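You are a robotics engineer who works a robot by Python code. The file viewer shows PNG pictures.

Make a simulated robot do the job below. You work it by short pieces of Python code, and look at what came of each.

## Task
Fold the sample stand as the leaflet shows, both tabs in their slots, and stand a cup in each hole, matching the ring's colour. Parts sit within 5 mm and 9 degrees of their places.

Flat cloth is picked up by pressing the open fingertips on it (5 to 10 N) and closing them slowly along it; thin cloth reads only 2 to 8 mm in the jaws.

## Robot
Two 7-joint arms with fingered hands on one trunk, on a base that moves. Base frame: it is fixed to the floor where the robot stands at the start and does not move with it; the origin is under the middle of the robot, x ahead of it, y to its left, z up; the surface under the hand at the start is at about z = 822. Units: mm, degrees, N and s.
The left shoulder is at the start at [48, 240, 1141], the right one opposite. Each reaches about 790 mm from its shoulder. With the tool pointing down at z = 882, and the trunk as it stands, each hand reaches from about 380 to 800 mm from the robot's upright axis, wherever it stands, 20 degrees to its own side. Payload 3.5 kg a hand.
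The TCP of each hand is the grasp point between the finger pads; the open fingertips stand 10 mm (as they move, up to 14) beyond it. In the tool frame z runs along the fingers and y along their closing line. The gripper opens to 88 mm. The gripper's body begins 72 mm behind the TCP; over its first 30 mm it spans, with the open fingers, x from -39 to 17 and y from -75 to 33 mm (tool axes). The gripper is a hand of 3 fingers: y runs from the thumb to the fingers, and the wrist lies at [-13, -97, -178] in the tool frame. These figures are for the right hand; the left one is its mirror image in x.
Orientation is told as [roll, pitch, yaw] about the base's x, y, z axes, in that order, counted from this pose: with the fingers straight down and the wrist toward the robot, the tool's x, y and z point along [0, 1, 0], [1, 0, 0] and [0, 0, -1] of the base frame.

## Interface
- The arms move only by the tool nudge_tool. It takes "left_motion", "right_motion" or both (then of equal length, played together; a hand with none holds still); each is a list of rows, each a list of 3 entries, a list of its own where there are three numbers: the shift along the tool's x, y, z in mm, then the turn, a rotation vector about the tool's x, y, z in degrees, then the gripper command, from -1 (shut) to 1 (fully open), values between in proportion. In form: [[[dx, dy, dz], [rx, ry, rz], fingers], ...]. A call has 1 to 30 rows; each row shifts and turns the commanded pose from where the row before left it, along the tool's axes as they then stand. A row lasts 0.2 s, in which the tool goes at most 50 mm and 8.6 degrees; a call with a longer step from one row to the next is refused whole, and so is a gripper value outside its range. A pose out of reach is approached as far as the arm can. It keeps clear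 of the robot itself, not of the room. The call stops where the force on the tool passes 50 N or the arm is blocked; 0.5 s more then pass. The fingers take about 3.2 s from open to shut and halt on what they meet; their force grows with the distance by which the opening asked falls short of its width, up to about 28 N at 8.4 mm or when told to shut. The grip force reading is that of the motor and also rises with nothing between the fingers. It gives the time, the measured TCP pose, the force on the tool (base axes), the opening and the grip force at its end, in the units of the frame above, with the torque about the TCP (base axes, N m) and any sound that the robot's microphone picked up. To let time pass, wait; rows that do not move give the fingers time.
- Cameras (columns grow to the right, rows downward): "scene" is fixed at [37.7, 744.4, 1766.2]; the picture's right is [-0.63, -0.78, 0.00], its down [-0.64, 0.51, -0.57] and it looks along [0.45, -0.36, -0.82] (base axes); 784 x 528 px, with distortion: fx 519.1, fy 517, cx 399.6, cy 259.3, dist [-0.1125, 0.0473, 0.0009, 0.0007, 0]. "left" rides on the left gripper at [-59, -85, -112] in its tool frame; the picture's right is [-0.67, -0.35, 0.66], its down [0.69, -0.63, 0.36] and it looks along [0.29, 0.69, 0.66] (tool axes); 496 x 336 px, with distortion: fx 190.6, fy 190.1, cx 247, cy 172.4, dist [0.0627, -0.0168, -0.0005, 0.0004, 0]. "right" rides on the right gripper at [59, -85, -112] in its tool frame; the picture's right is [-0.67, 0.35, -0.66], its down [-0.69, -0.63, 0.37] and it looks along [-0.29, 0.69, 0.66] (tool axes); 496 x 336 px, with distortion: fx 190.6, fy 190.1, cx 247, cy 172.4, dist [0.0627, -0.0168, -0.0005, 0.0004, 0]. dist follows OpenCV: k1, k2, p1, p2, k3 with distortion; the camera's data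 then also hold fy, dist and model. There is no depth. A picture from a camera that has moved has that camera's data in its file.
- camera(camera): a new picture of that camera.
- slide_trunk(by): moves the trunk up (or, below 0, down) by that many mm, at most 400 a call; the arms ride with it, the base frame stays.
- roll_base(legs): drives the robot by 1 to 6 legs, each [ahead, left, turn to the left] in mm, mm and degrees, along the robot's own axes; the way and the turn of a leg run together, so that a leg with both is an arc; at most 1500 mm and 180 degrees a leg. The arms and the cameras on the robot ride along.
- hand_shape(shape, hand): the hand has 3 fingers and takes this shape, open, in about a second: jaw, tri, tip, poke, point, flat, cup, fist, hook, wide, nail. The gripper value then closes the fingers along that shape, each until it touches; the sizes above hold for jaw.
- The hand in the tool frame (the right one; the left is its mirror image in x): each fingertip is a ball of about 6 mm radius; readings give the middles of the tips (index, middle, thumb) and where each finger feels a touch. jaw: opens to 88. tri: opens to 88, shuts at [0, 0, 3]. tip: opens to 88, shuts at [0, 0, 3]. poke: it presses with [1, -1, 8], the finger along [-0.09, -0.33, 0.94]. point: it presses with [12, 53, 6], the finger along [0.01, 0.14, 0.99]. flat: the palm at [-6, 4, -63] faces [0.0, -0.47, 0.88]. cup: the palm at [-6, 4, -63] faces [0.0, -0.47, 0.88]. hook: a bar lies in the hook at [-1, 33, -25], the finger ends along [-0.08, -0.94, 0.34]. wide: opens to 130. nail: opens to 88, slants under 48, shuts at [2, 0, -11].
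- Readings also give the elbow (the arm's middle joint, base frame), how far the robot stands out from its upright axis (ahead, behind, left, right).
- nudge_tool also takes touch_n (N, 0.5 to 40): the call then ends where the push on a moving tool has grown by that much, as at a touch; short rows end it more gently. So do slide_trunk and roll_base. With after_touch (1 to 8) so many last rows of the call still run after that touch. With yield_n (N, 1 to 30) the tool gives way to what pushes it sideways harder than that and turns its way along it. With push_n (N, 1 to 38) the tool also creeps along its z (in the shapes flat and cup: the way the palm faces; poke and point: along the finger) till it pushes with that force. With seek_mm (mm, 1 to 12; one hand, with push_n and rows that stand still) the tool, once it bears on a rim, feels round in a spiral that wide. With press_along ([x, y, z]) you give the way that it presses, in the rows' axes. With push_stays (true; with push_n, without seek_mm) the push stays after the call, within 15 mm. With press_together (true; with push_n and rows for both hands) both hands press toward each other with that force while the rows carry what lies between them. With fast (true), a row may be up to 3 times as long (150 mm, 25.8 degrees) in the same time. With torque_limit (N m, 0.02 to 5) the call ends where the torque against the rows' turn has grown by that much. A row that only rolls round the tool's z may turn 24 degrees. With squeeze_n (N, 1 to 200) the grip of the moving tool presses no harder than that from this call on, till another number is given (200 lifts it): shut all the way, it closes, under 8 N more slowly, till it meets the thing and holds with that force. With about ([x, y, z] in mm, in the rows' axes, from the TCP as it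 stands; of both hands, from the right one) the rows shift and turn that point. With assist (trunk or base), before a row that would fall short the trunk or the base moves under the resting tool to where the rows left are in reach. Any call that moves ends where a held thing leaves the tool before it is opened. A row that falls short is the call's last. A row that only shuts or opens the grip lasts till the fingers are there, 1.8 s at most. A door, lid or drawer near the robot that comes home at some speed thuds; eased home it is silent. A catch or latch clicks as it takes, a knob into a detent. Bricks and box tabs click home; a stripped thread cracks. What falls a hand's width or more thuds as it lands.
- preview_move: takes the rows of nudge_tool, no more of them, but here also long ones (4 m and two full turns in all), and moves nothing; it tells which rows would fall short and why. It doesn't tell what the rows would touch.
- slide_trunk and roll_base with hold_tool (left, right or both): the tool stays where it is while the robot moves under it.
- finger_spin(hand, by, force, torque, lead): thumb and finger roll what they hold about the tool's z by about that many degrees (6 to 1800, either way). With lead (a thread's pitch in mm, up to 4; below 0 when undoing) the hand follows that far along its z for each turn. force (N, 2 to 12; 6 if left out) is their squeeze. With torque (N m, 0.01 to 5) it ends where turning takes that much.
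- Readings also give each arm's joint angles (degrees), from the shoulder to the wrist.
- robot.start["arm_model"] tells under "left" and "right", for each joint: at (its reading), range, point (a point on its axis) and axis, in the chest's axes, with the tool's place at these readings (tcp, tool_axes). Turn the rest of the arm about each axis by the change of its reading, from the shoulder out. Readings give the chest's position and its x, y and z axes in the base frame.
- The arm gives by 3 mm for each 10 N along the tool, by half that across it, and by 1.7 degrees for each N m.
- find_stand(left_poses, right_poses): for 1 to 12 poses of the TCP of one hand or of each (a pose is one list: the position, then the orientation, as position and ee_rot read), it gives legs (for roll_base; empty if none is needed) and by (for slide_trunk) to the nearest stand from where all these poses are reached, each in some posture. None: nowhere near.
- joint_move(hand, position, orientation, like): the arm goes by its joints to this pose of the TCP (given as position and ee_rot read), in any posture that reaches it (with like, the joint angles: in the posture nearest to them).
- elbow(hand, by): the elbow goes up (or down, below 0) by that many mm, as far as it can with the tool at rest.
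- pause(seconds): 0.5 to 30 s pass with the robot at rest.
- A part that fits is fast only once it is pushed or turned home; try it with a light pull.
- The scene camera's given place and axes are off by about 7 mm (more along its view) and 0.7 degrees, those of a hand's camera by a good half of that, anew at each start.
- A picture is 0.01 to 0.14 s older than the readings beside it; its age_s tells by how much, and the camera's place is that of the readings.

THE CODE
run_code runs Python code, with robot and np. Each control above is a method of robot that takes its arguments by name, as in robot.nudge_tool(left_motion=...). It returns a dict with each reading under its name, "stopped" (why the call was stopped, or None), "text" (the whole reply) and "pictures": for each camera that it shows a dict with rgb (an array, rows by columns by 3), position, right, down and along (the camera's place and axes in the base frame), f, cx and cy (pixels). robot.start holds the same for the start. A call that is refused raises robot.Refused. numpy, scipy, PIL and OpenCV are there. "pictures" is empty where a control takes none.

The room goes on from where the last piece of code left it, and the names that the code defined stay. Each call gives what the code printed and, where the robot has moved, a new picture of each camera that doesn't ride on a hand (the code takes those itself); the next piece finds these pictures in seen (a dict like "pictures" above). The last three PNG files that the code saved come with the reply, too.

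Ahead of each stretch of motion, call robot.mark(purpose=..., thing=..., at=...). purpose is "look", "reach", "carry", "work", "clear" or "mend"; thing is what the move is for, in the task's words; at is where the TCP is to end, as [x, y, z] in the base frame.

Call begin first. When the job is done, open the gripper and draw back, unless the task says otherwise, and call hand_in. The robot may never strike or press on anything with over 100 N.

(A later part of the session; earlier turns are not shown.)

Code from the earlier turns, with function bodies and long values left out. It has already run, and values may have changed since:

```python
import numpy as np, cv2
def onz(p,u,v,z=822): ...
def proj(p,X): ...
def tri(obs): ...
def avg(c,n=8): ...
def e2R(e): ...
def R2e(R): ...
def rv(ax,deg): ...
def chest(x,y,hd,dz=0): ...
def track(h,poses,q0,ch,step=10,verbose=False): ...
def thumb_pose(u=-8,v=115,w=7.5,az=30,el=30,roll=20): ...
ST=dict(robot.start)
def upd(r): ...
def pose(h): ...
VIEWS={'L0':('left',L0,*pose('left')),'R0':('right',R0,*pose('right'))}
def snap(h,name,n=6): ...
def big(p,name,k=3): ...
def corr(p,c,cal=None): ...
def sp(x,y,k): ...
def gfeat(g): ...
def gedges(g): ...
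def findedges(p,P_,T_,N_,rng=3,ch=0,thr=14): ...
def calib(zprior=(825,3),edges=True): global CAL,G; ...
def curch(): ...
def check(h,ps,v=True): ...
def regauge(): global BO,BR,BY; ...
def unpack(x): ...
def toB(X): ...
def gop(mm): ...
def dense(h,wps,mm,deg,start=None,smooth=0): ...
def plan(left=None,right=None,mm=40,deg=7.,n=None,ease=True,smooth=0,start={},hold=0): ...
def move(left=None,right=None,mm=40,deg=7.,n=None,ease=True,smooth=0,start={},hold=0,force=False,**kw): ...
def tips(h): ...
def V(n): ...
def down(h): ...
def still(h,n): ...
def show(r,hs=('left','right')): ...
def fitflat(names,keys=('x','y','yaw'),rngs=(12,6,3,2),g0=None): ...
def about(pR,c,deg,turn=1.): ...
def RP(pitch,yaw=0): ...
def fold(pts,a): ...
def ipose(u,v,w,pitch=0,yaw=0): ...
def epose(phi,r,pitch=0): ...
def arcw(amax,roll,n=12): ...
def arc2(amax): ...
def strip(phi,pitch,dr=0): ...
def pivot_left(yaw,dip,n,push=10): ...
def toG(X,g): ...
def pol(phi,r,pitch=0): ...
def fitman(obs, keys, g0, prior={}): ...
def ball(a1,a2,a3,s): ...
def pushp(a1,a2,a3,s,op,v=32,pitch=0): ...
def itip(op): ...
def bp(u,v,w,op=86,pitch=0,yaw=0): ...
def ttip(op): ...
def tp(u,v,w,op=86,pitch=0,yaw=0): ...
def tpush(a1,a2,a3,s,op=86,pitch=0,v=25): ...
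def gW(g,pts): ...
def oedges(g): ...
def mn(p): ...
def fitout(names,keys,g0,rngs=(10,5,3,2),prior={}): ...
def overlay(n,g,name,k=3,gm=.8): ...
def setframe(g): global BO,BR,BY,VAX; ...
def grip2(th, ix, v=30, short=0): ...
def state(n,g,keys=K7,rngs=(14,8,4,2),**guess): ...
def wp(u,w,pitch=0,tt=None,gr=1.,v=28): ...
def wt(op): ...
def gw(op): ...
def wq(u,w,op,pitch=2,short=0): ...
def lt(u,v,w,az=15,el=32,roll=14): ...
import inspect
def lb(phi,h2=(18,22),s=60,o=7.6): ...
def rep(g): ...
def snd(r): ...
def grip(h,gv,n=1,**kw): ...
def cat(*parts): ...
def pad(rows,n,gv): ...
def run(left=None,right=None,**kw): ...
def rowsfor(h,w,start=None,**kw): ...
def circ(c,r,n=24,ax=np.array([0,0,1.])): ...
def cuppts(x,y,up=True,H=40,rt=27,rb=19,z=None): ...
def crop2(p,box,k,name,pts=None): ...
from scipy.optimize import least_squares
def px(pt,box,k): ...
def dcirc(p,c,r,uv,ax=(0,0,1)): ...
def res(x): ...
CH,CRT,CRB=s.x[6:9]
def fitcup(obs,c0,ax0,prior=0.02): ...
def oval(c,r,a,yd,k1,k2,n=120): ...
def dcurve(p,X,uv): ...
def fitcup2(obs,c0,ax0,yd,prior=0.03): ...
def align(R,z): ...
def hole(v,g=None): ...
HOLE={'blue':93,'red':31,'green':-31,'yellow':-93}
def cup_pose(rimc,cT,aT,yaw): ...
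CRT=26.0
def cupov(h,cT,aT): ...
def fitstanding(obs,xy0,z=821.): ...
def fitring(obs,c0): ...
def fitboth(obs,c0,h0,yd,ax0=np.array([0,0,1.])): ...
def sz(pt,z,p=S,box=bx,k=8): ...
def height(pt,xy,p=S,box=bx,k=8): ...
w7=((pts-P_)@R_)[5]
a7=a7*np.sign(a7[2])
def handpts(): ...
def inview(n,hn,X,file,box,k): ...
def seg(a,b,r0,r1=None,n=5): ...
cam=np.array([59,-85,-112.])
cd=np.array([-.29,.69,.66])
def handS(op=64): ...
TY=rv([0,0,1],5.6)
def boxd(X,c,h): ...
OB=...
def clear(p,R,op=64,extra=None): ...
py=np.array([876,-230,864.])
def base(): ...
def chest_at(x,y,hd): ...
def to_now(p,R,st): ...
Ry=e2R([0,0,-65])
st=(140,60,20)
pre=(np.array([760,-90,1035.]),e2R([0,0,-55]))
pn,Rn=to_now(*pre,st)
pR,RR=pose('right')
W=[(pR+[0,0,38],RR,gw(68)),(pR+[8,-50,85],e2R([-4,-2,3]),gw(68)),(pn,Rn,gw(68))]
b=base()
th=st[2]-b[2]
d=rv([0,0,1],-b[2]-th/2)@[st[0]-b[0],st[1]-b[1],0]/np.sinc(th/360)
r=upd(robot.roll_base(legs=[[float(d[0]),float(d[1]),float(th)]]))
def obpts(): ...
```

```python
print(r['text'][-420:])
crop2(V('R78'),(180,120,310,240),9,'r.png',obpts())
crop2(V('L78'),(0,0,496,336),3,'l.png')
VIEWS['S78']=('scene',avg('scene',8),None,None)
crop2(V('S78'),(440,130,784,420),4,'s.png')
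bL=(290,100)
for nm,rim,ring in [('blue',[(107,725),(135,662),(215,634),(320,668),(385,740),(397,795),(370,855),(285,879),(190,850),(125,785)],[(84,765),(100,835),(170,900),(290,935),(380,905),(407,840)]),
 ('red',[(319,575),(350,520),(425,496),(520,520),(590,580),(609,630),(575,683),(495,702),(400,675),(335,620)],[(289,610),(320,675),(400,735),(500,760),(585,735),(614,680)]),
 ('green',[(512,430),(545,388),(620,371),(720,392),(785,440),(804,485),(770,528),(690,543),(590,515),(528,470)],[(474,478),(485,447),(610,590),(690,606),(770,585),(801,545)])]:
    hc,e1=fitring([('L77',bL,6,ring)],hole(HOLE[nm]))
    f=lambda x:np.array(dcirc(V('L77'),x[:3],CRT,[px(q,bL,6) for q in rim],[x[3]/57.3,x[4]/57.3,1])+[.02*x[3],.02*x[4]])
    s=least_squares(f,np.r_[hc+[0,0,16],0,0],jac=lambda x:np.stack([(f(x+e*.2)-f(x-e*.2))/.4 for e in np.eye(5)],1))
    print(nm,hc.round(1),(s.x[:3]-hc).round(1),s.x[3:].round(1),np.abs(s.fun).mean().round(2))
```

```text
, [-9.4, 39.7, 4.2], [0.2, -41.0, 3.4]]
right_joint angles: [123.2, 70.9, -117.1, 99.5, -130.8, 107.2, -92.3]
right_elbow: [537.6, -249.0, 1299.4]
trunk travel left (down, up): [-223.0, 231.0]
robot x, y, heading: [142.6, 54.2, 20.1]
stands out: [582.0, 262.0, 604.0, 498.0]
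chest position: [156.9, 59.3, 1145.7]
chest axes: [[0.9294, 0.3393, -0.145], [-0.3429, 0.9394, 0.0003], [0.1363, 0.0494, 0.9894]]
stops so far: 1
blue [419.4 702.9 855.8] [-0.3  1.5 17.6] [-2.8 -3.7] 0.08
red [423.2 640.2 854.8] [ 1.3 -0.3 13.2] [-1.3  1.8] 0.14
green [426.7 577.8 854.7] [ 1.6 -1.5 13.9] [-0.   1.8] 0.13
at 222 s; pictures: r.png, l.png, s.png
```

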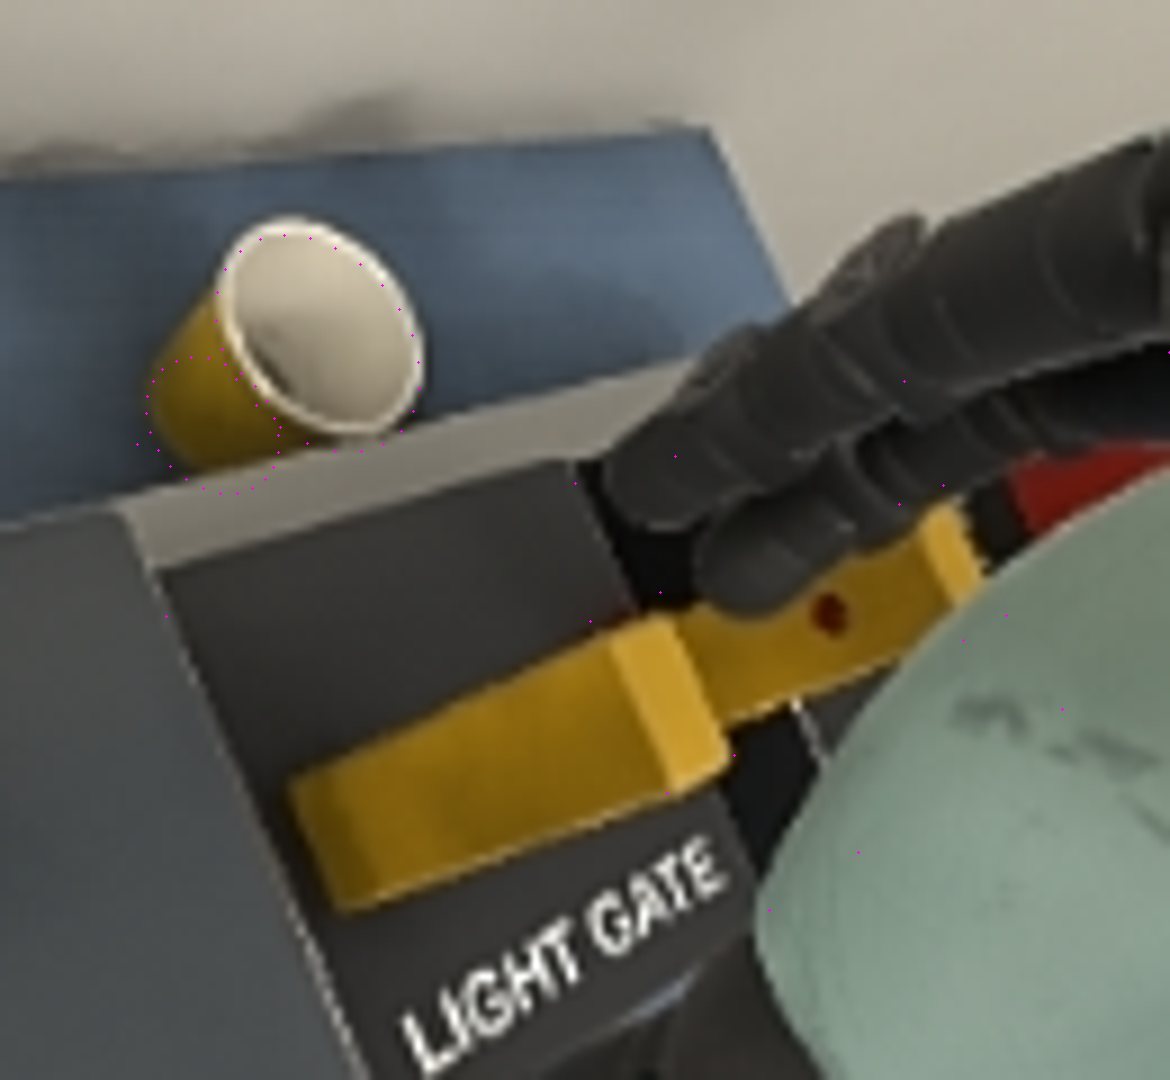

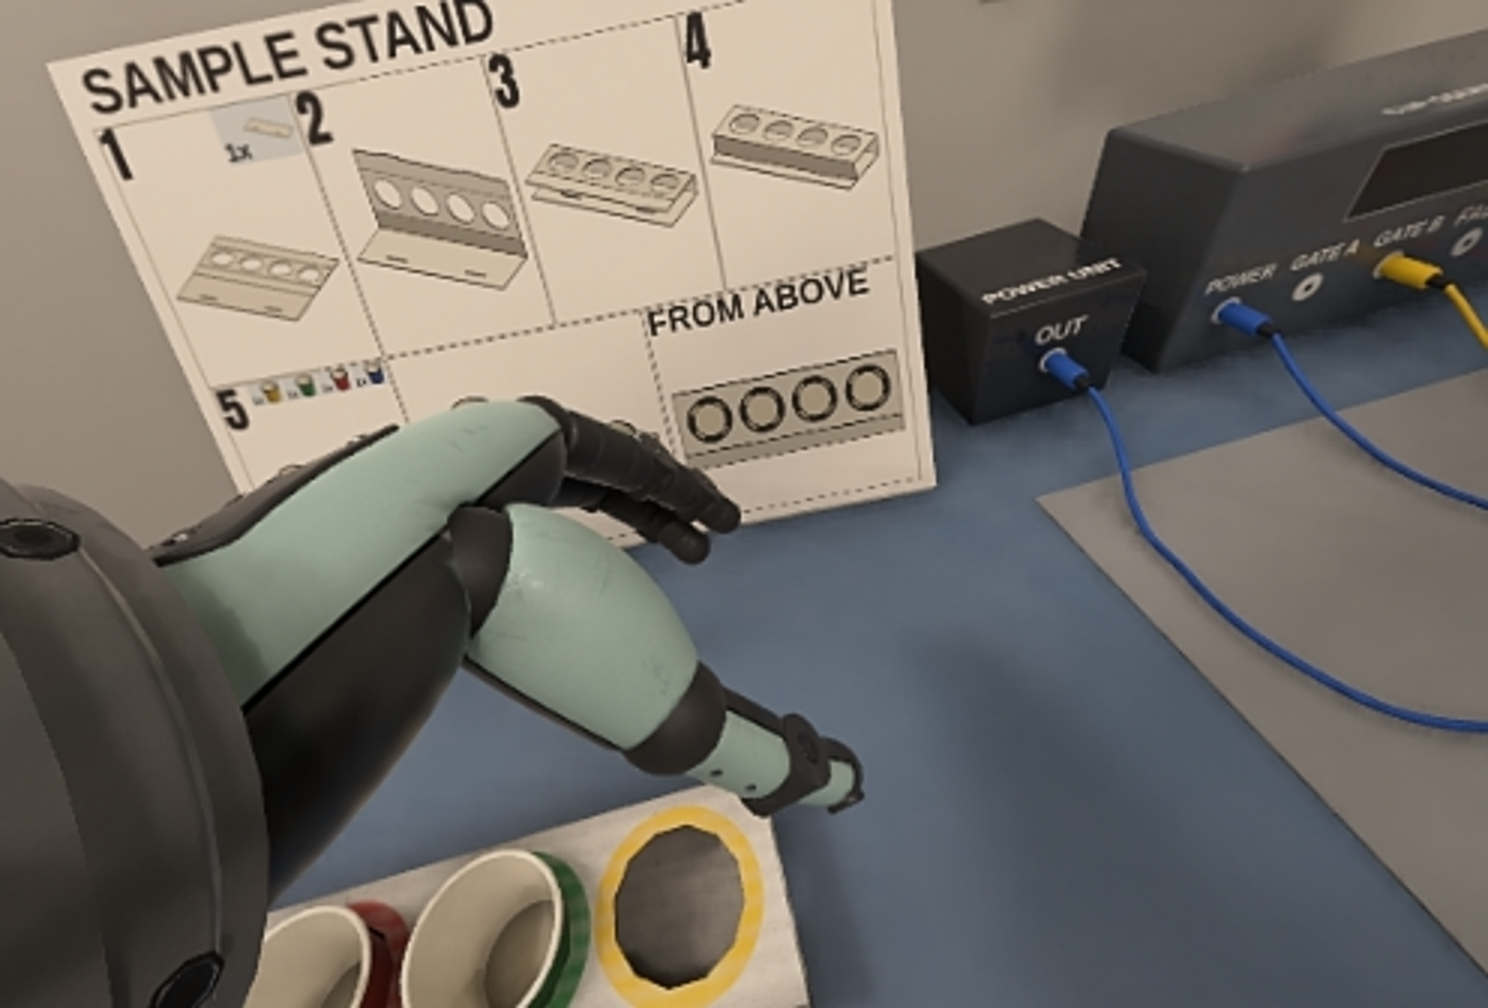

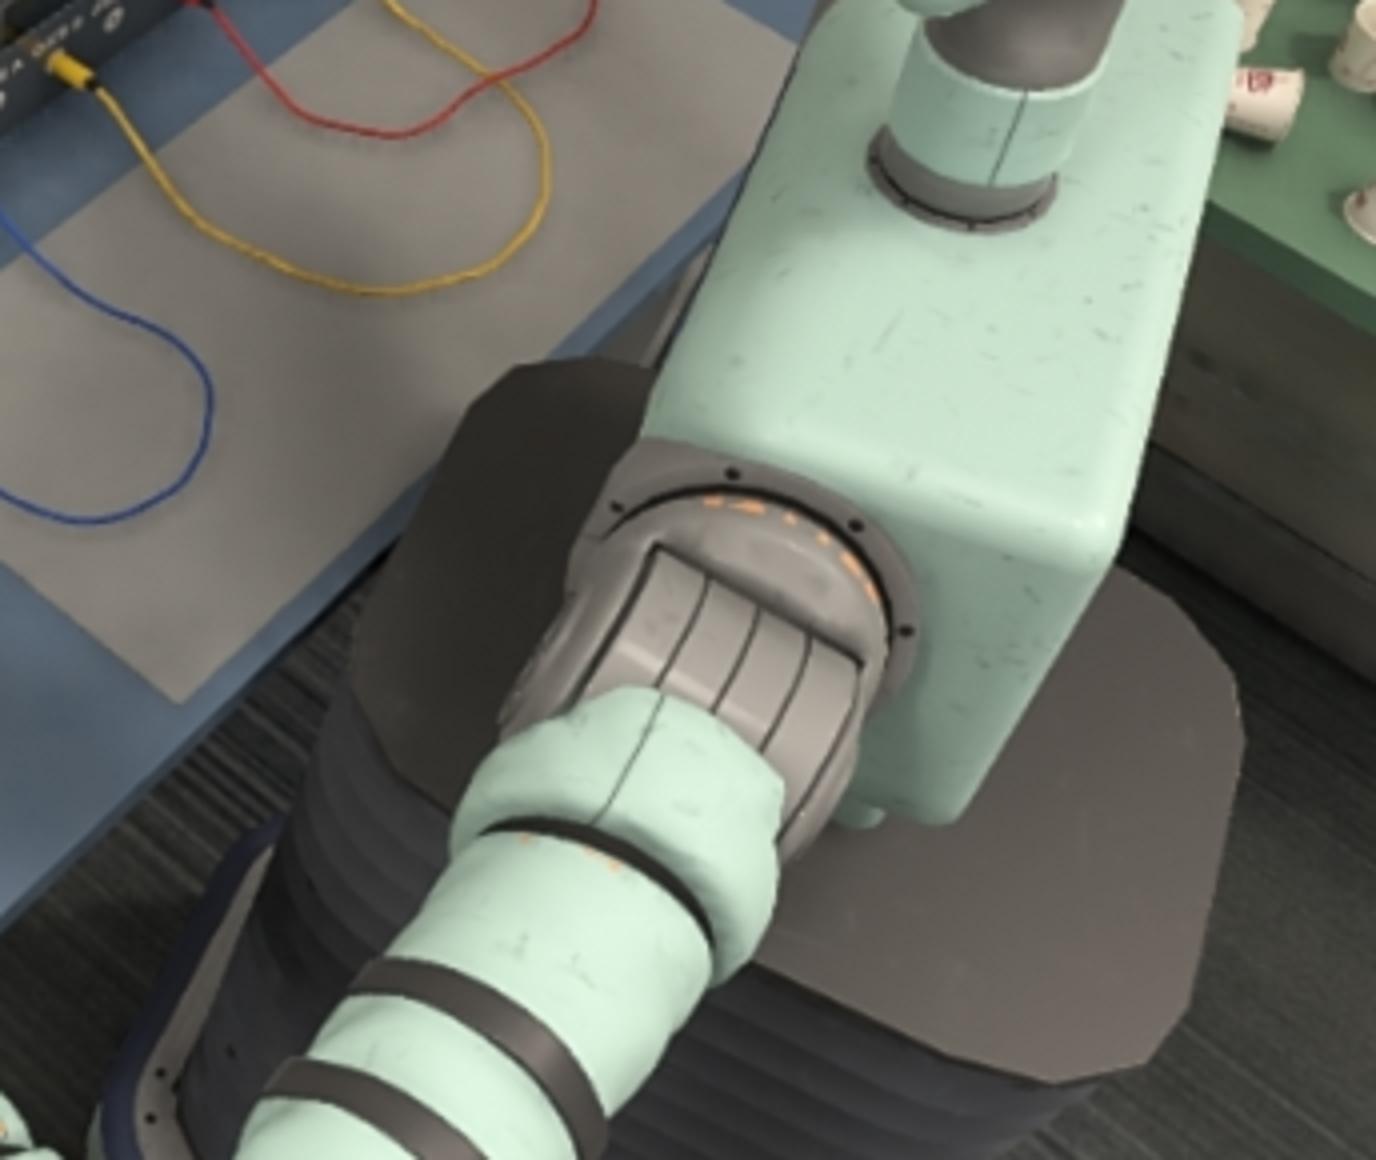

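```python
S=V('S78'); b=base(); Zb=rv([0,0,1],-b[2])
poly=[(385,762),(352,690),(356,615),(468,410),(518,366),(590,357),(1175,600),(1232,672),(1244,740),(1192,1000),(1145,1063),(1058,1081),(950,1052)]
for z in [821,860,900,940]:
    X=np.array([onz(S,*px(q,(440,130),4),z) for q in poly]); Xr=(X-[b[0],b[1],0])@Zb.T
    edge=np.array([onz(S,*px(q,(440,130),4),821) for q in [(0,898),(437,465),(575,335),(735,182)]]); k_=np.polyfit(edge[:,1],edge[:,0],1)
    print(z,Xr[:,:2].round().astype(int).tolist(),'gap',(np.polyval(k_,X[:,1])-X[:,0]).min().round())
A_=cv2.cvtColor(VIEWS['S76'][1]['rgb'],cv2.COLOR_RGB2GRAY).astype(np.float32); B_=cv2.cvtColor(VIEWS['S78'][1]['rgb'],cv2.COLOR_RGB2GRAY).astype(np.float32)
for bx_ in [(120,110,370,250),(370,100,500,150)]:
    print(cv2.phaseCorrelate(A_[bx_[1]:bx_[3],bx_[0]:bx_[2]].copy(),B_[bx_[1]:bx_[3],bx_[0]:bx_[2]].copy()))
R_=V('R78'); bR=(180,120)
xy,e=fitstanding([('R78',bR,9,[(217,290),(240,232),(292,215),(370,255),(426,350),(410,410),(355,437),(280,412),(232,350)],[(150,395),(160,430),(190,465)])],py[:2]); print('cup',xy.round(1),e)
print('postL top',[onz(R_,*px(q,bR,9),977).round() for q in [(610,640),(668,615),(732,760),(675,793)]])
print('postL base',[onz(R_,*px(q,bR,9),892).round() for q in [(288,783),(345,915)]])
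print('gate back',[onz(R_,*px(q,bR,9),892).round() for q in [(160,570),(572,456)]],'counter',onz(R_,*px((118,505),bR,9),934).round())
for z in [830,850,870,890]: print('strip',z,[onz(R_,*px(q,bR,9),z).round() for q in [(115,500),(680,360)]])
print('back edge',[onz(R_,*sp(*q,3),821).round() for q in [(0,458),(400,432),(777,402)]])
print('poster corner',tri([(R_,*sp(823,231,3)),(V('L58'),*sp(753,304,2))]) if False else '')
```

```text
821 [[145, 109], [176, 78], [192, 34], [189, -131], [175, -178], [140, -207], [-209, -214], [-246, -182], [-259, -140], [-260, 29], [-246, 75], [-209, 105], [-157, 117]] gap -13.0
860 [[144, 133], [175, 103], [190, 60], [187, -97], [174, -142], [140, -170], [-194, -177], [-230, -146], [-243, -106], [-244, 56], [-230, 100], [-194, 129], [-145, 141]] gap -3.0
900 [[144, 157], [173, 129], [188, 88], [185, -63], [172, -105], [140, -132], [-179, -139], [-214, -109], [-226, -71], [-227, 84], [-213, 126], [-179, 154], [-132, 165]] gap 8.0
940 [[144, 182], [172, 155], [186, 116], [183, -28], [171, -69], [140, -94], [-164, -101], [-197, -72], [-209, -36], [-210, 112], [-197, 151], [-165, 178], [-120, 189]] gap 19.0
((0.007399961626319396, -0.0012151074674022766), 0.9930140923394097)
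((0.4809188804179314, -0.014329382051659678), 0.9551927888658311)
cup [ 879.8 -232.   821.2] 0.2490438496988852
postL top [array([ 783., -168.,  977.]), array([ 784., -182.,  977.]), array([ 761., -184.,  977.]), array([ 760., -170.,  977.])]
postL base [array([ 784., -169.,  892.]), array([ 760., -171.,  892.])]
gate back [array([ 826., -158.,  892.]), array([ 835., -266.,  892.])] counter [ 826. -127.  934.]
strip 830 [array([ 858., -193.,  830.]), array([ 877., -393.,  830.])]
strip 850 [array([ 852., -180.,  850.]), array([ 870., -367.,  850.])]
strip 870 [array([ 846., -167.,  870.]), array([ 862., -342.,  870.])]
strip 890 [array([ 840., -155.,  890.]), array([ 855., -317.,  890.])]
back edge [array([920.,  25., 821.]), array([ 931., -110.,  821.]), array([ 964., -468.,  821.])]
poster corner 
at 222 s; pictures: none, as the robot has not moved
```

```python
S=V('S76')
print('poster',tri([(R_,*sp(823,231,3)),(S,*sp(947,8,2))]))
for z in [830,840,850,860,870,890]:
    a_,b_=[onz(R_,*px(q,bR,9),z) for q in [(115,500),(680,360)]]; X=sz((560,366),z)
    print(z,X.round(),(X[0]-np.interp(X[1],[b_[1],a_[1]],[b_[0],a_[0]])).round(1))
OB['gate']=([779,-216,856],[52,55,37]); OB['counter']=([757,17,878],[57,152,57]); OB['postL']=([772,-176,935],[13,8,43]); OB['postR']=([780,-259,935],[13,8,43])
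OB['wall']=([941+100,-210,1200],[100,1500,600]); OB['strip']=([843,-233,836],[14,300,16])
py=np.array([879.8,-232,864.5])
for yw in [-60,-63,-66]: print(yw,clear(py+e2R([0,0,yw])@[1.5,.5,0],e2R([0,0,yw]),66))
Ry=e2R([0,0,-63]); pg=py+Ry@[1.5,.5,0]
st=(122,54,20.1); pR,RR=pose('right')
W=[(np.array([862,-215,1012.]),e2R([0,0,-59])),(pg+[-3,0,90],e2R([0,0,-61])),(pg+[0,0,28],Ry),(pg,Ry)]
check('right',[to_now(*w,st) for w in W])
p_=pR-[20,0,0]; Rp=RR
for w in W:
    print(min((min(clear(p_*(1-t)+w[0]*t,w[1],68).items(),key=lambda kv:kv[1]) for t in np.linspace(0,1,8)),key=lambda kv:kv[1])); p_=w[0]
```

```text
poster (array([ 955.99, -281.81, 1021.91]), [np.float64(4.325007222478141), np.float64(4.325007222478135)])
830 [ 892. -358.  830.] 18.6
840 [ 883. -346.  840.] 13.0
850 [ 874. -335.  850.] 7.4
860 [ 865. -323.  860.] 1.8
870 [ 856. -311.  870.] -3.8
890 [ 837. -287.  890.] -15.1
-60 {'gate': 22, 'postL': 23, 'postR': 44, 'counter': 48, 'lampbox': 58, 'lamp': 92, 'wall': 29, 'strip': 6}
-63 {'gate': 24, 'postL': 25, 'postR': 47, 'counter': 47, 'lampbox': 56, 'lamp': 91, 'wall': 23, 'strip': 8}
-66 {'gate': 26, 'postL': 28, 'postR': 50, 'counter': 46, 'lampbox': 54, 'lamp': 90, 'wall': 16, 'strip': 9}
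[108, 69, -113, 64, -126, 92, -111] 0 elb [563, -249, 1247] wr [822, -138, 1190]
[98, 64, -111, 55, -124, 86, -108] 0 elb [577, -238, 1207] wr [841, -153, 1132]
[90, 59, -109, 48, -123, 81, -104] 0 elb [586, -222, 1167] wr [847, -151, 1070]
[87, 57, -108, 45, -122, 78, -102] 0 elb [587, -216, 1148] wr [847, -151, 1042]
every row is in reach
('postL', 44)
('wall', 30)
('wall', 23)
('strip', 7)
at 222 s; pictures: scene
```

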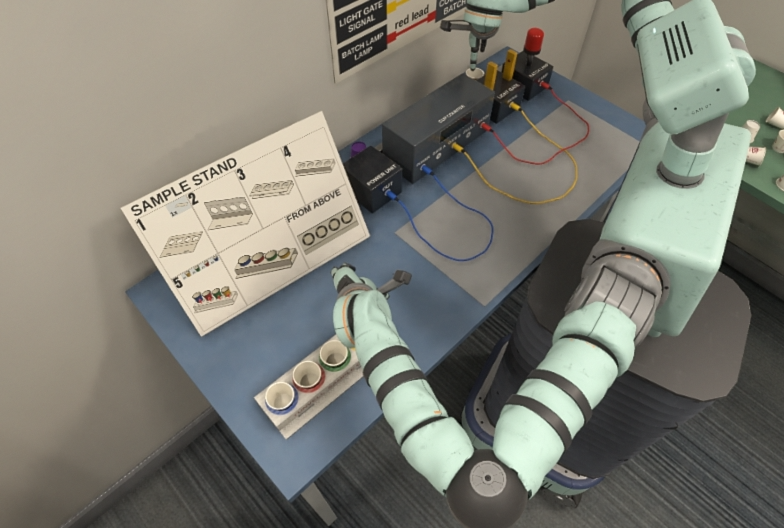

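```python
OB['strip']=([841,-233,842],[14,300,22])
robot.mark(purpose='reach',thing='yellow cup',at=pg.round().tolist())
d=rv([0,0,1],-base()[2])@[-20,0,0]
r=upd(robot.roll_base(legs=[[float(d[0]),float(d[1]),0.]])); print(base(),r['stopped'],snd(r))
r=move(right=W[:3],mm=22,deg=5,smooth=0.6); show(r,['right']); print(ST['right_elbow'],clear(*pose('right'),68))
snap('right','R79',4)
crop2(V('R79'),(0,0,496,336),2,'c.png',obpts())
crop2(V('R79'),(160,160,280,280),8,'r.png',cuppts(*py[:2],True,CH-1.2,CRT,CRB,821))
```

```text
[122.8  53.5  20.2] None []
t 226.9 stopped: None
R posit=[881.7, -233.1, 893.4] ee_ro=[-0.1, -0.1, -63.1] force=[-0.6, -0.5, -0.6] ft_to=[-0.03, -0.03, -0.03] width=69.8 gripp=0.0 finge=[[5.0, 40.5, 3.7], [-9.4, 39.7, 4.2], [0.2, -41.0, 3.4]] joint=[91.7, 59.6, -111.9, 48.9, -120.3, 79.5, -103.3]
[564.7, -220.6, 1175.5] {'gate': 27, 'postL': 37, 'postR': 49, 'counter': 68, 'lampbox': 60, 'lamp': 91, 'wall': 22, 'strip': 23}
at 227 s; pictures: scene, c.png, r.png
```

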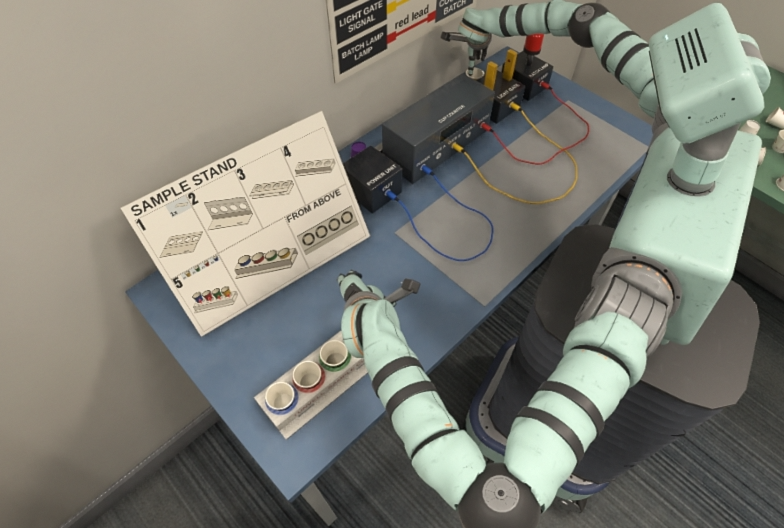

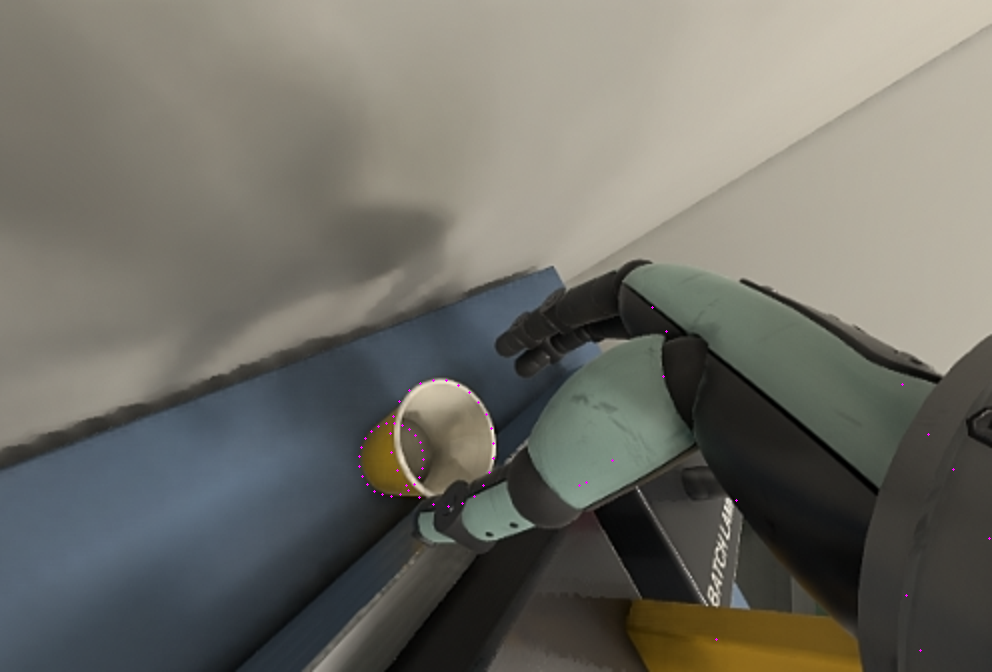

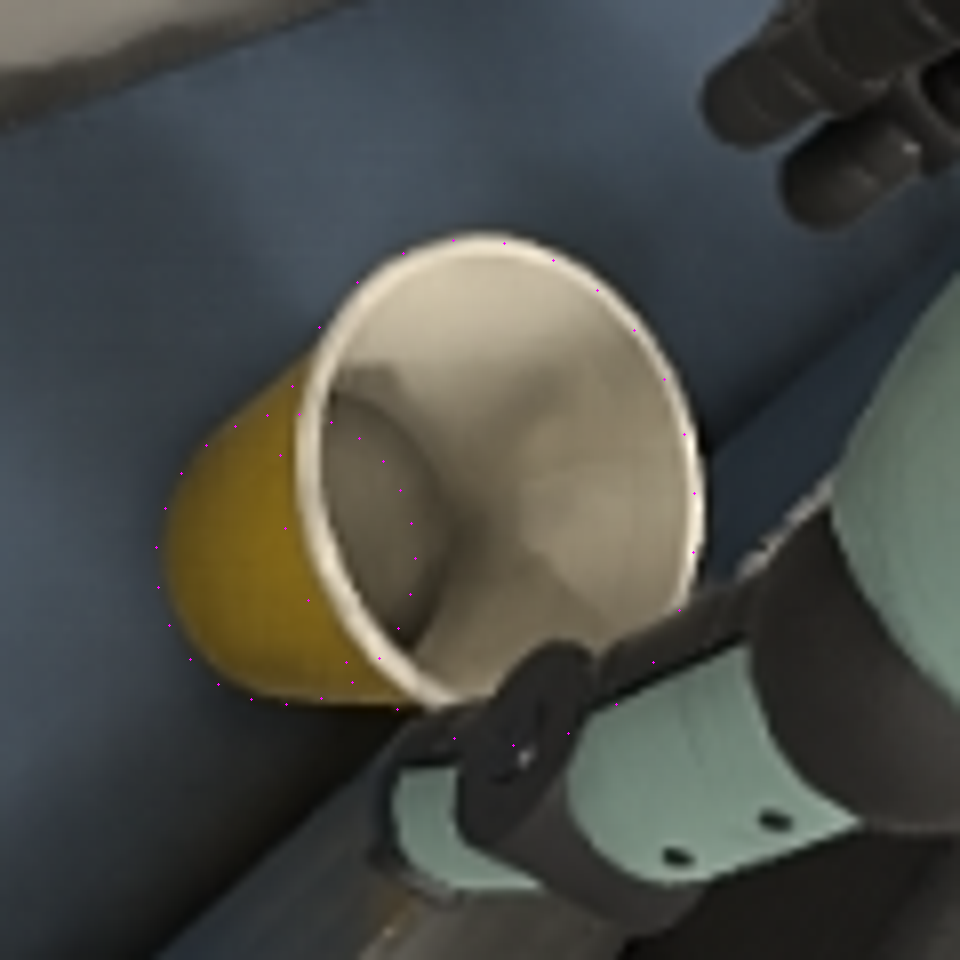

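```python
xy,e=fitstanding([('R79',(160,160),8,[(294,470),(315,350),(380,265),(480,231),(590,270),(675,380),(707,510),(325,600),(400,690)],[(163,560),(185,475),(190,650),(250,695)])],py[:2]); print(xy.round(1),e)
pg=np.r_[xy[:2],864.5+xy[2]-821]+Ry@[1.8,.3,0]
robot.mark(purpose='reach',thing='yellow cup',at=pg.round().tolist())
r=move(right=[(pg,Ry,gw(63))],mm=5,ease=False,touch_n=3); show(r,['right']); print(pg.round(1))
assert not r['stopped']
r=grip('right',gw(39),2,squeeze_n=1.5); show(r,['right'])
snap('right','R80',2)
crop2(V('R80'),(160,160,280,280),8,'r.png',cuppts(*xy[:2],True,CH-1.2,CRT,CRB,xy[2]))
```

```text
[ 880.  -232.9  821.8] 0.33201656904925986
t 228.5 stopped: None
R posit=[883.0, -229.9, 861.7] ee_ro=[0.1, 0.2, -63.2] force=[0.5, 0.1, -0.5] ft_to=[0.05, -0.02, 0.03] width=64.4 gripp=0.0 finge=[[5.7, 36.8, 3.7], [-8.9, 37.5, 2.5], [-0.4, -38.3, 3.0]] joint=[87.5, 56.4, -110.6, 44.9, -119.3, 76.3, -101.7]
[ 881.7 -232.3  865.3]
t 229.5 stopped: None
R posit=[883.4, -231.7, 862.1] ee_ro=[0.3, 0.2, -63.1] force=[0.9, 0.2, 0.3] ft_to=[0.0, 0.0, 0.01] width=43.2 gripp=1.0 finge=[[6.1, 26.7, 4.3], [-8.8, 26.9, 2.7], [0.6, -28.1, 2.9]] joint=[87.6, 56.7, -110.7, 45.4, -119.5, 76.3, -101.5]
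   left_mean force : [-0.11, -0.01, -0.31]
   right_mean force : [-0.08, -0.03, -0.05]
   right_touch : [None, [-8.0, 21.7, 1.7], [-1.4, -24.4, -0.3]]
at 230 s; pictures: scene, r.png
```

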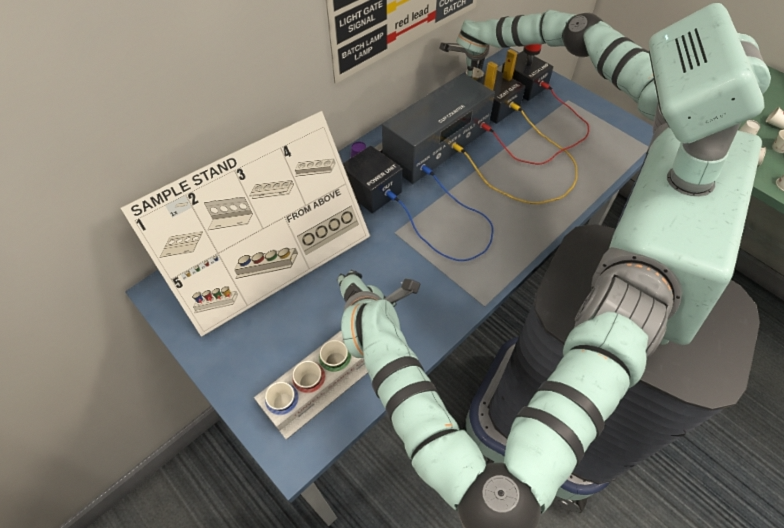

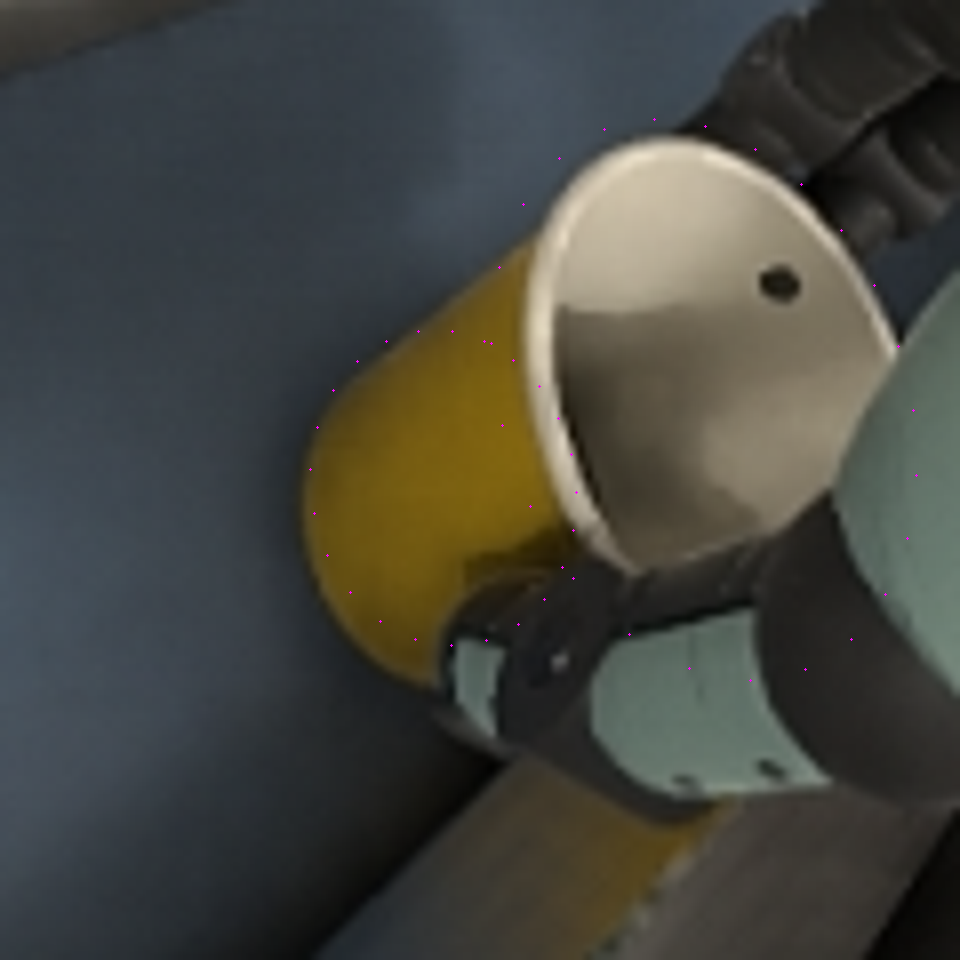

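```python
pR,RR=pose('right')
hy=hole(-93)+[-2,-0.7,0]
st=(40,290,20.2)
pt,Rt=to_now(np.r_[hy[:2],922.],e2R([-3,-2,18]),st)
W=[(pR+[1,0,50],RR),(pR+[-4,2,120],e2R([0,0,-61])),(np.array([845,-150,1020.]),e2R([0,0,-54])),(np.array([780,-50,1028.]),e2R([0,0,-40])),(np.array([640,120,1010.]),e2R([0,0,-10])),(pt,Rt)]
check('right',W)
p_=pR
for w in W:
    def ex(p): return np.array([np.r_[p+[0,0,-5],27],np.r_[p+[0,0,-30],23]])
    print(min((min(clear(p_*(1-t)+w[0]*t,w[1],42,ex(p_*(1-t)+w[0]*t)).items(),key=lambda kv:kv[1]) for t in np.linspace(0,1,8)),key=lambda kv:kv[1])); p_=w[0]
robot.mark(purpose='carry',thing='yellow cup',at=np.r_[hy[:2],866].round().tolist())
r=move(right=W,mm=30,deg=6,smooth=0.7); show(r,['right']); print(snd(r))
snap('right','R81',2)
crop2(V('R81'),(160,160,280,280),8,'r.png')
```

```text
[93, 59, -111, 48, -120, 81, -105] 0 elb [564, -221, 1180] wr [829, -152, 1090]
[102, 65, -112, 54, -123, 88, -111] 0 elb [554, -235, 1223] wr [821, -151, 1160]
[111, 66, -114, 71, -127, 95, -107] 0 elb [544, -233, 1261] wr [778, -79, 1198]
[117, 65, -112, 91, -130, 97, -100] 0 elb [537, -222, 1286] wr [698, 3, 1206]
[122, 49, -107, 111, -132, 93, -90] 0 elb [540, -138, 1305] wr [542, 124, 1188]
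[123, 15, -108, 102, -135, 82, -82] 0 elb [500, 31, 1267] wr [412, 245, 1097]
every row is in reach
('strip', 1)
('strip', 11)
('wall', 31)
('counter', 34)
('counter', 29)
('counter', 44)
t 236.1 stopped: None
R posit=[506.9, 279.4, 926.6] ee_ro=[-2.8, -1.6, 18.1] force=[-0.4, 0.4, -0.5] ft_to=[0.02, 0.03, 0.03] width=39.9 gripp=1.2 finge=[[5.3, 23.5, 2.1], [-8.9, 24.4, 3.6], [0.1, -28.5, 2.1]] joint=[118.2, 18.0, -102.3, 103.4, -140.3, 89.1, -87.2]
   right_touch : [None, [-8.9, 19.1, 1.9], [-1.5, -22.0, 1.7]]
[]
at 236 s; pictures: scene, r.png
```

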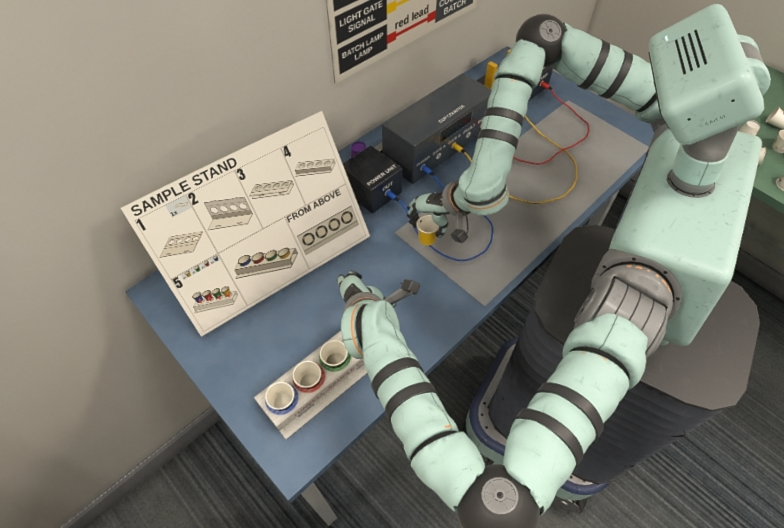

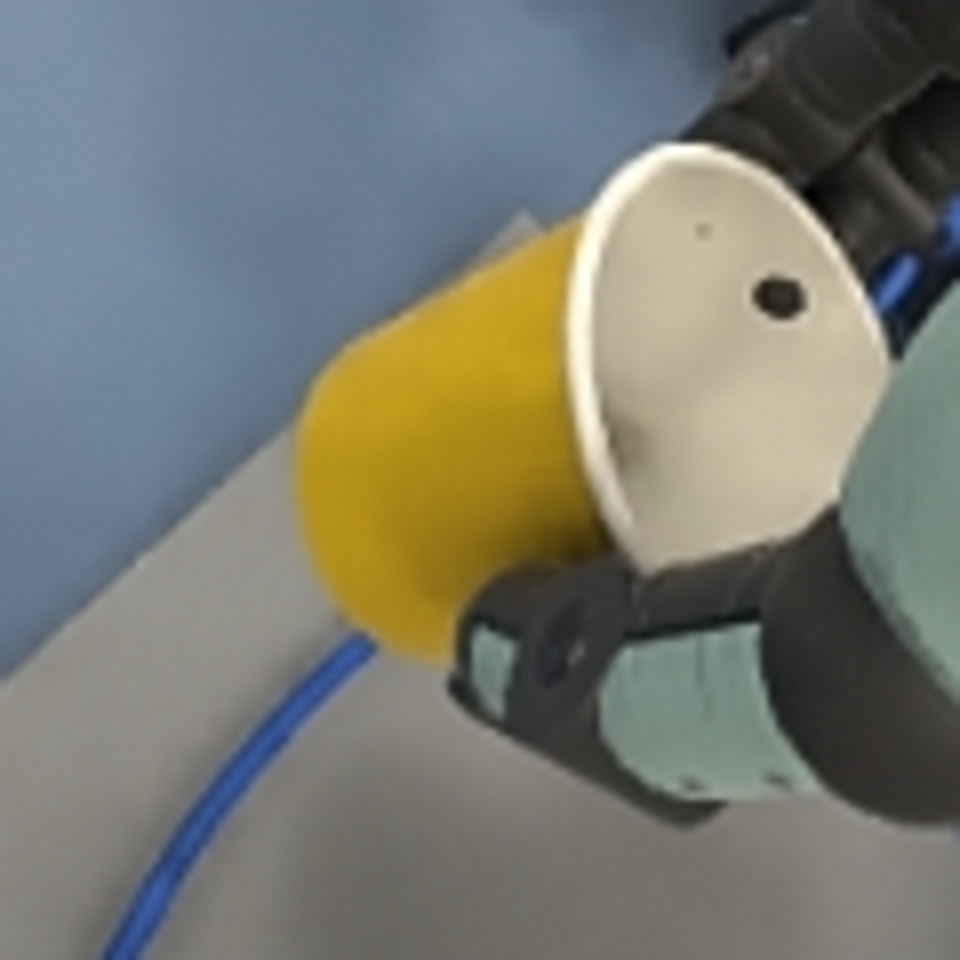

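```python
b=base(); d=rv([0,0,1],-b[2])@[st[0]-b[0],st[1]-b[1],0]
robot.mark(purpose='carry',thing='yellow cup',at=np.r_[hy[:2],866].round().tolist())
r=upd(robot.roll_base(legs=[[float(d[0]),float(d[1]),0.]])); show(r,['right']); print(base(),snd(r))
snap('right','R82',3); snap('left','L82',3)
cT=np.array([-3.,-0.3,-8.5]); aT=np.array([-0.11,0.06,-0.99]); aT/=np.linalg.norm(aT)
PP=cupov('right',cT,aT)
uv=proj(V('L82'),np.r_[hy[:2],885])[0].astype(int); bL=(int(uv[0]-55),int(uv[1]-55)); print(bL)
crop2(V('R82'),(100,130,290,300),6,'r.png',PP); crop2(V('L82'),(bL[0],bL[1],bL[0]+110,bL[1]+110),9,'l.png',PP)
```

```text
t 238.4 stopped: None
R posit=[419.4, 525.3, 925.9] ee_ro=[-3.1, -1.7, 18.2] force=[0.0, 0.4, 0.3] ft_to=[0.03, -0.02, -0.03] width=39.9 gripp=1.6 finge=[[5.3, 23.5, 2.1], [-8.9, 24.4, 3.6], [0.1, -28.5, 2.1]] joint=[118.3, 17.8, -102.5, 103.4, -140.4, 89.2, -87.1]
   right_touch : [None, [-8.8, 19.9, 2.4], [-1.6, -21.3, 2.2]]
[ 32.5 295.   20.3] []
(341, 107)
at 238 s; pictures: scene, r.png, l.png
```

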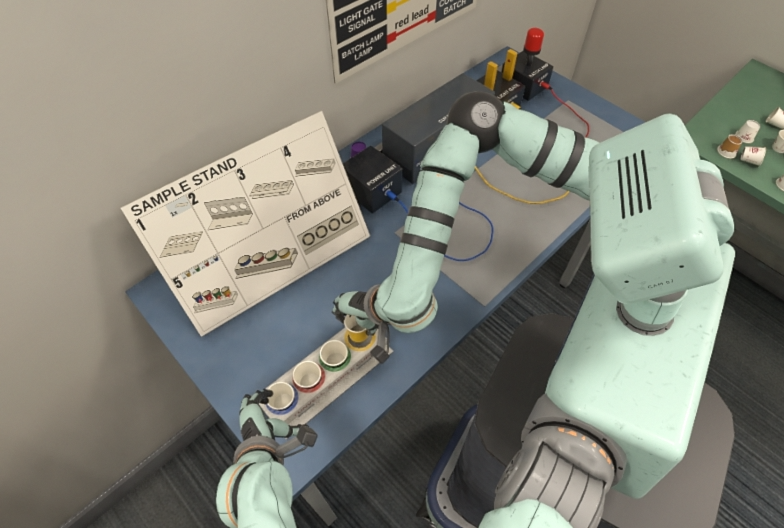

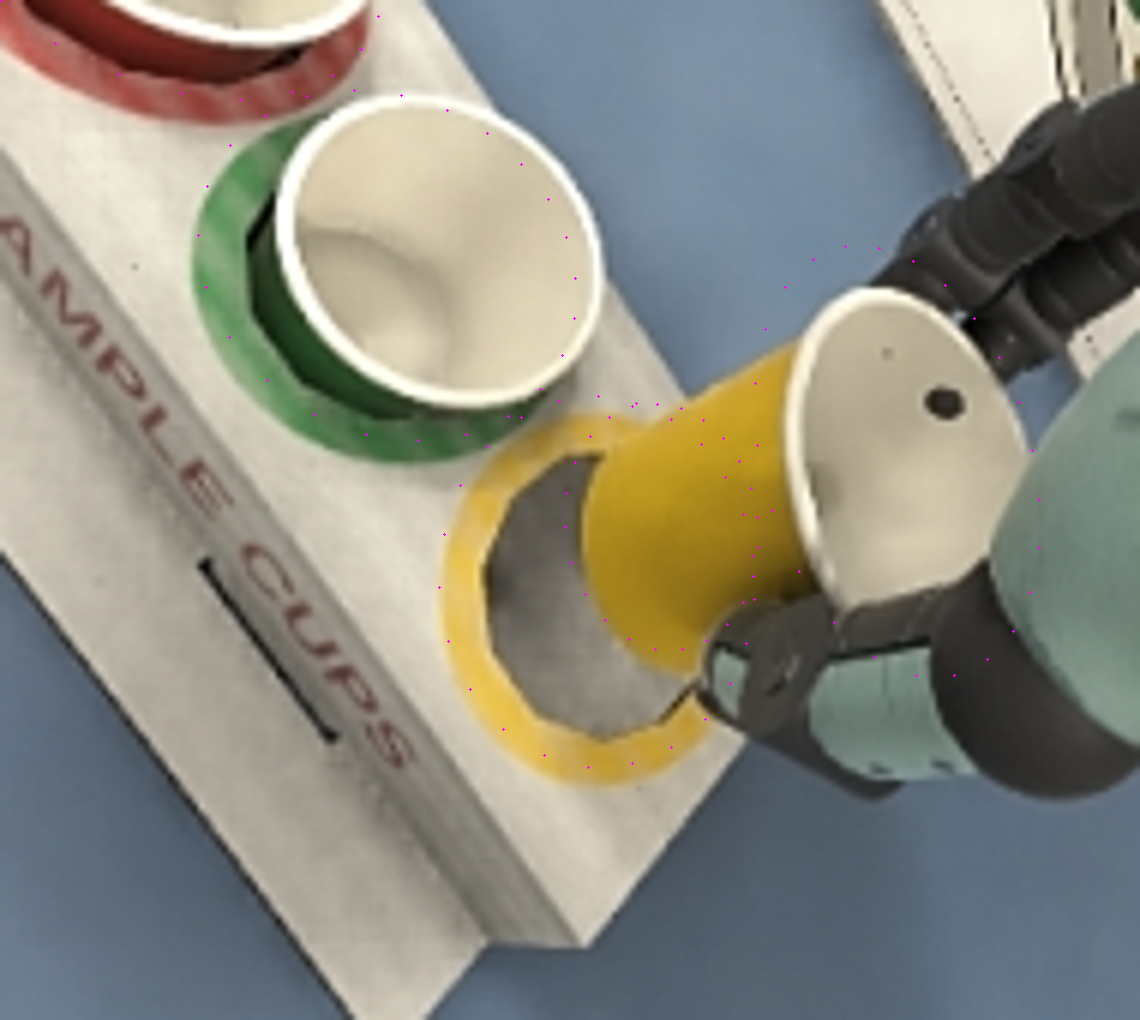

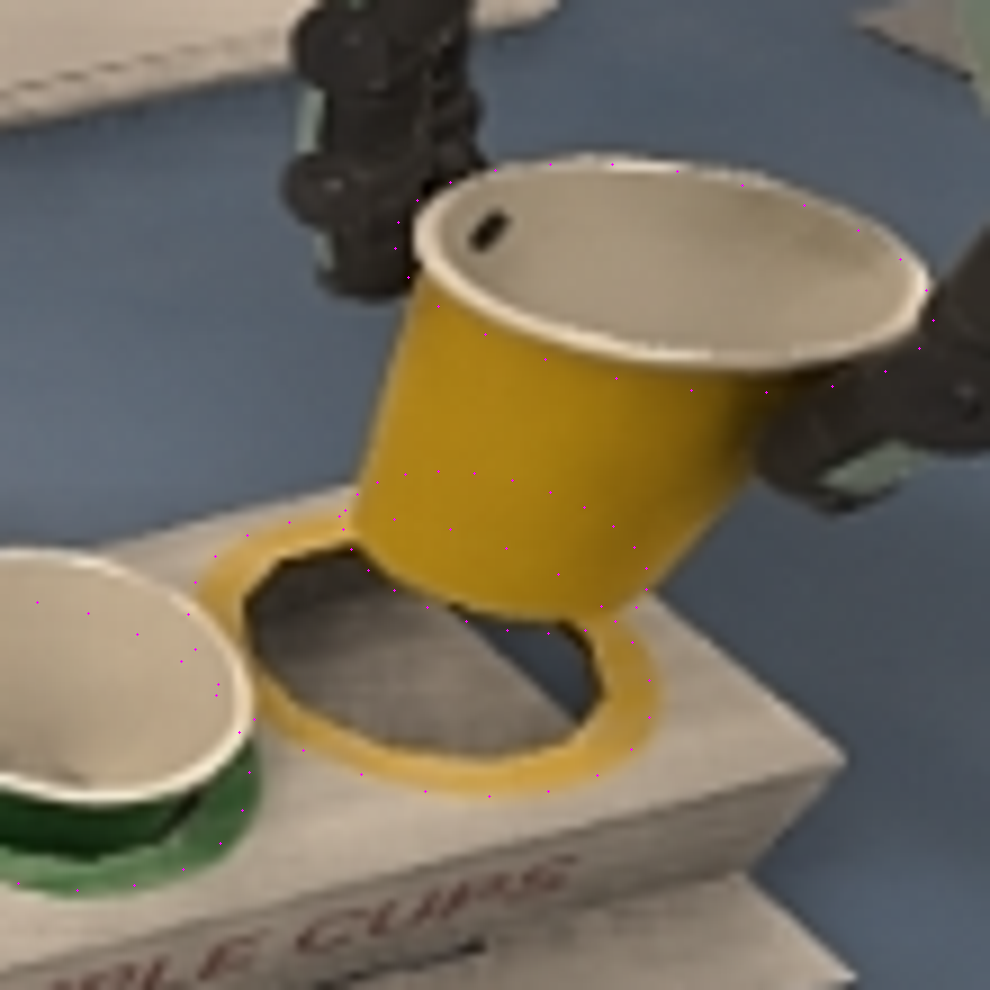

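```python
pR,RR=pose('right'); bR=(100,130)
c,a,hy,kk,e=fitboth([('R82',bR,6,[(784,430),(797,350),(828,303),(872,287),(935,310),(995,375),(1027,450),(795,520),(825,585)],[(581,530),(596,468),(595,600),(630,648),(680,673)],[(442,590),(465,490),(520,432),(590,411),(640,421),(470,700),(530,765),(605,787),(680,757)]),
 ('L82',bL,9,[(413,235),(445,190),(520,163),(610,154),(750,170),(870,220),(931,290),(890,342),(750,370),(600,354),(470,302)],[(352,532),(395,578),(470,612),(560,623),(640,602)],[(197,590),(250,540),(330,512),(662,690),(610,768),(495,797),(370,775),(280,728)])],pR+RR@[-4,0,-7],hole(-93),RR[:,1])
cT=RR.T@(c-pR); aT=RR.T@a; print(cT.round(1),aT.round(3),hy.round(1),kk.round(1),e)
assert e<0.7
pd,Rd=cup_pose(np.r_[hy[:2],hy[2]+21],cT,aT,18); pd[2]=max(pd[2],867.5); print(pR.round(1),pd.round(1),R2e(Rd))
robot.mark(purpose='carry',thing='yellow cup',at=pd.round().tolist())
r=move(right=[(np.r_[pd[:2],pR[2]-20],Rd),(pd,Rd)],mm=5,deg=3,ease=False,touch_n=2.5); show(r,['right'])
snap('left','L83',1); crop2(V('L83'),(290,110,460,260),6,'c.png')
```

```text
[-9.2  0.1 -5.5] [-0.14  0.08 -0.99] [426.4 514.8 852.6] [ 3.3 -4.3  1.3  0.9] 0.3044721998396212
[419.4 525.3 925.9] [424.2 522.9 867.5] [-8.23 -4.48 18.32]
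t 241.2 stopped: None
R posit=[425.5, 522.6, 867.5] ee_ro=[-7.9, -4.4, 18.5] force=[-0.3, -0.6, -0.5] ft_to=[0.04, 0.0, -0.02] width=40.0 gripp=1.8 finge=[[5.3, 23.5, 2.1], [-8.9, 24.4, 3.6], [1.5, -27.9, 1.5]] joint=[114.9, 9.9, -109.5, 97.8, -144.6, 89.6, -84.3]
   right_touch : [None, [-8.7, 20.3, 2.1], [0.0, -21.7, 1.3]]
at 241 s; pictures: scene, c.png
```

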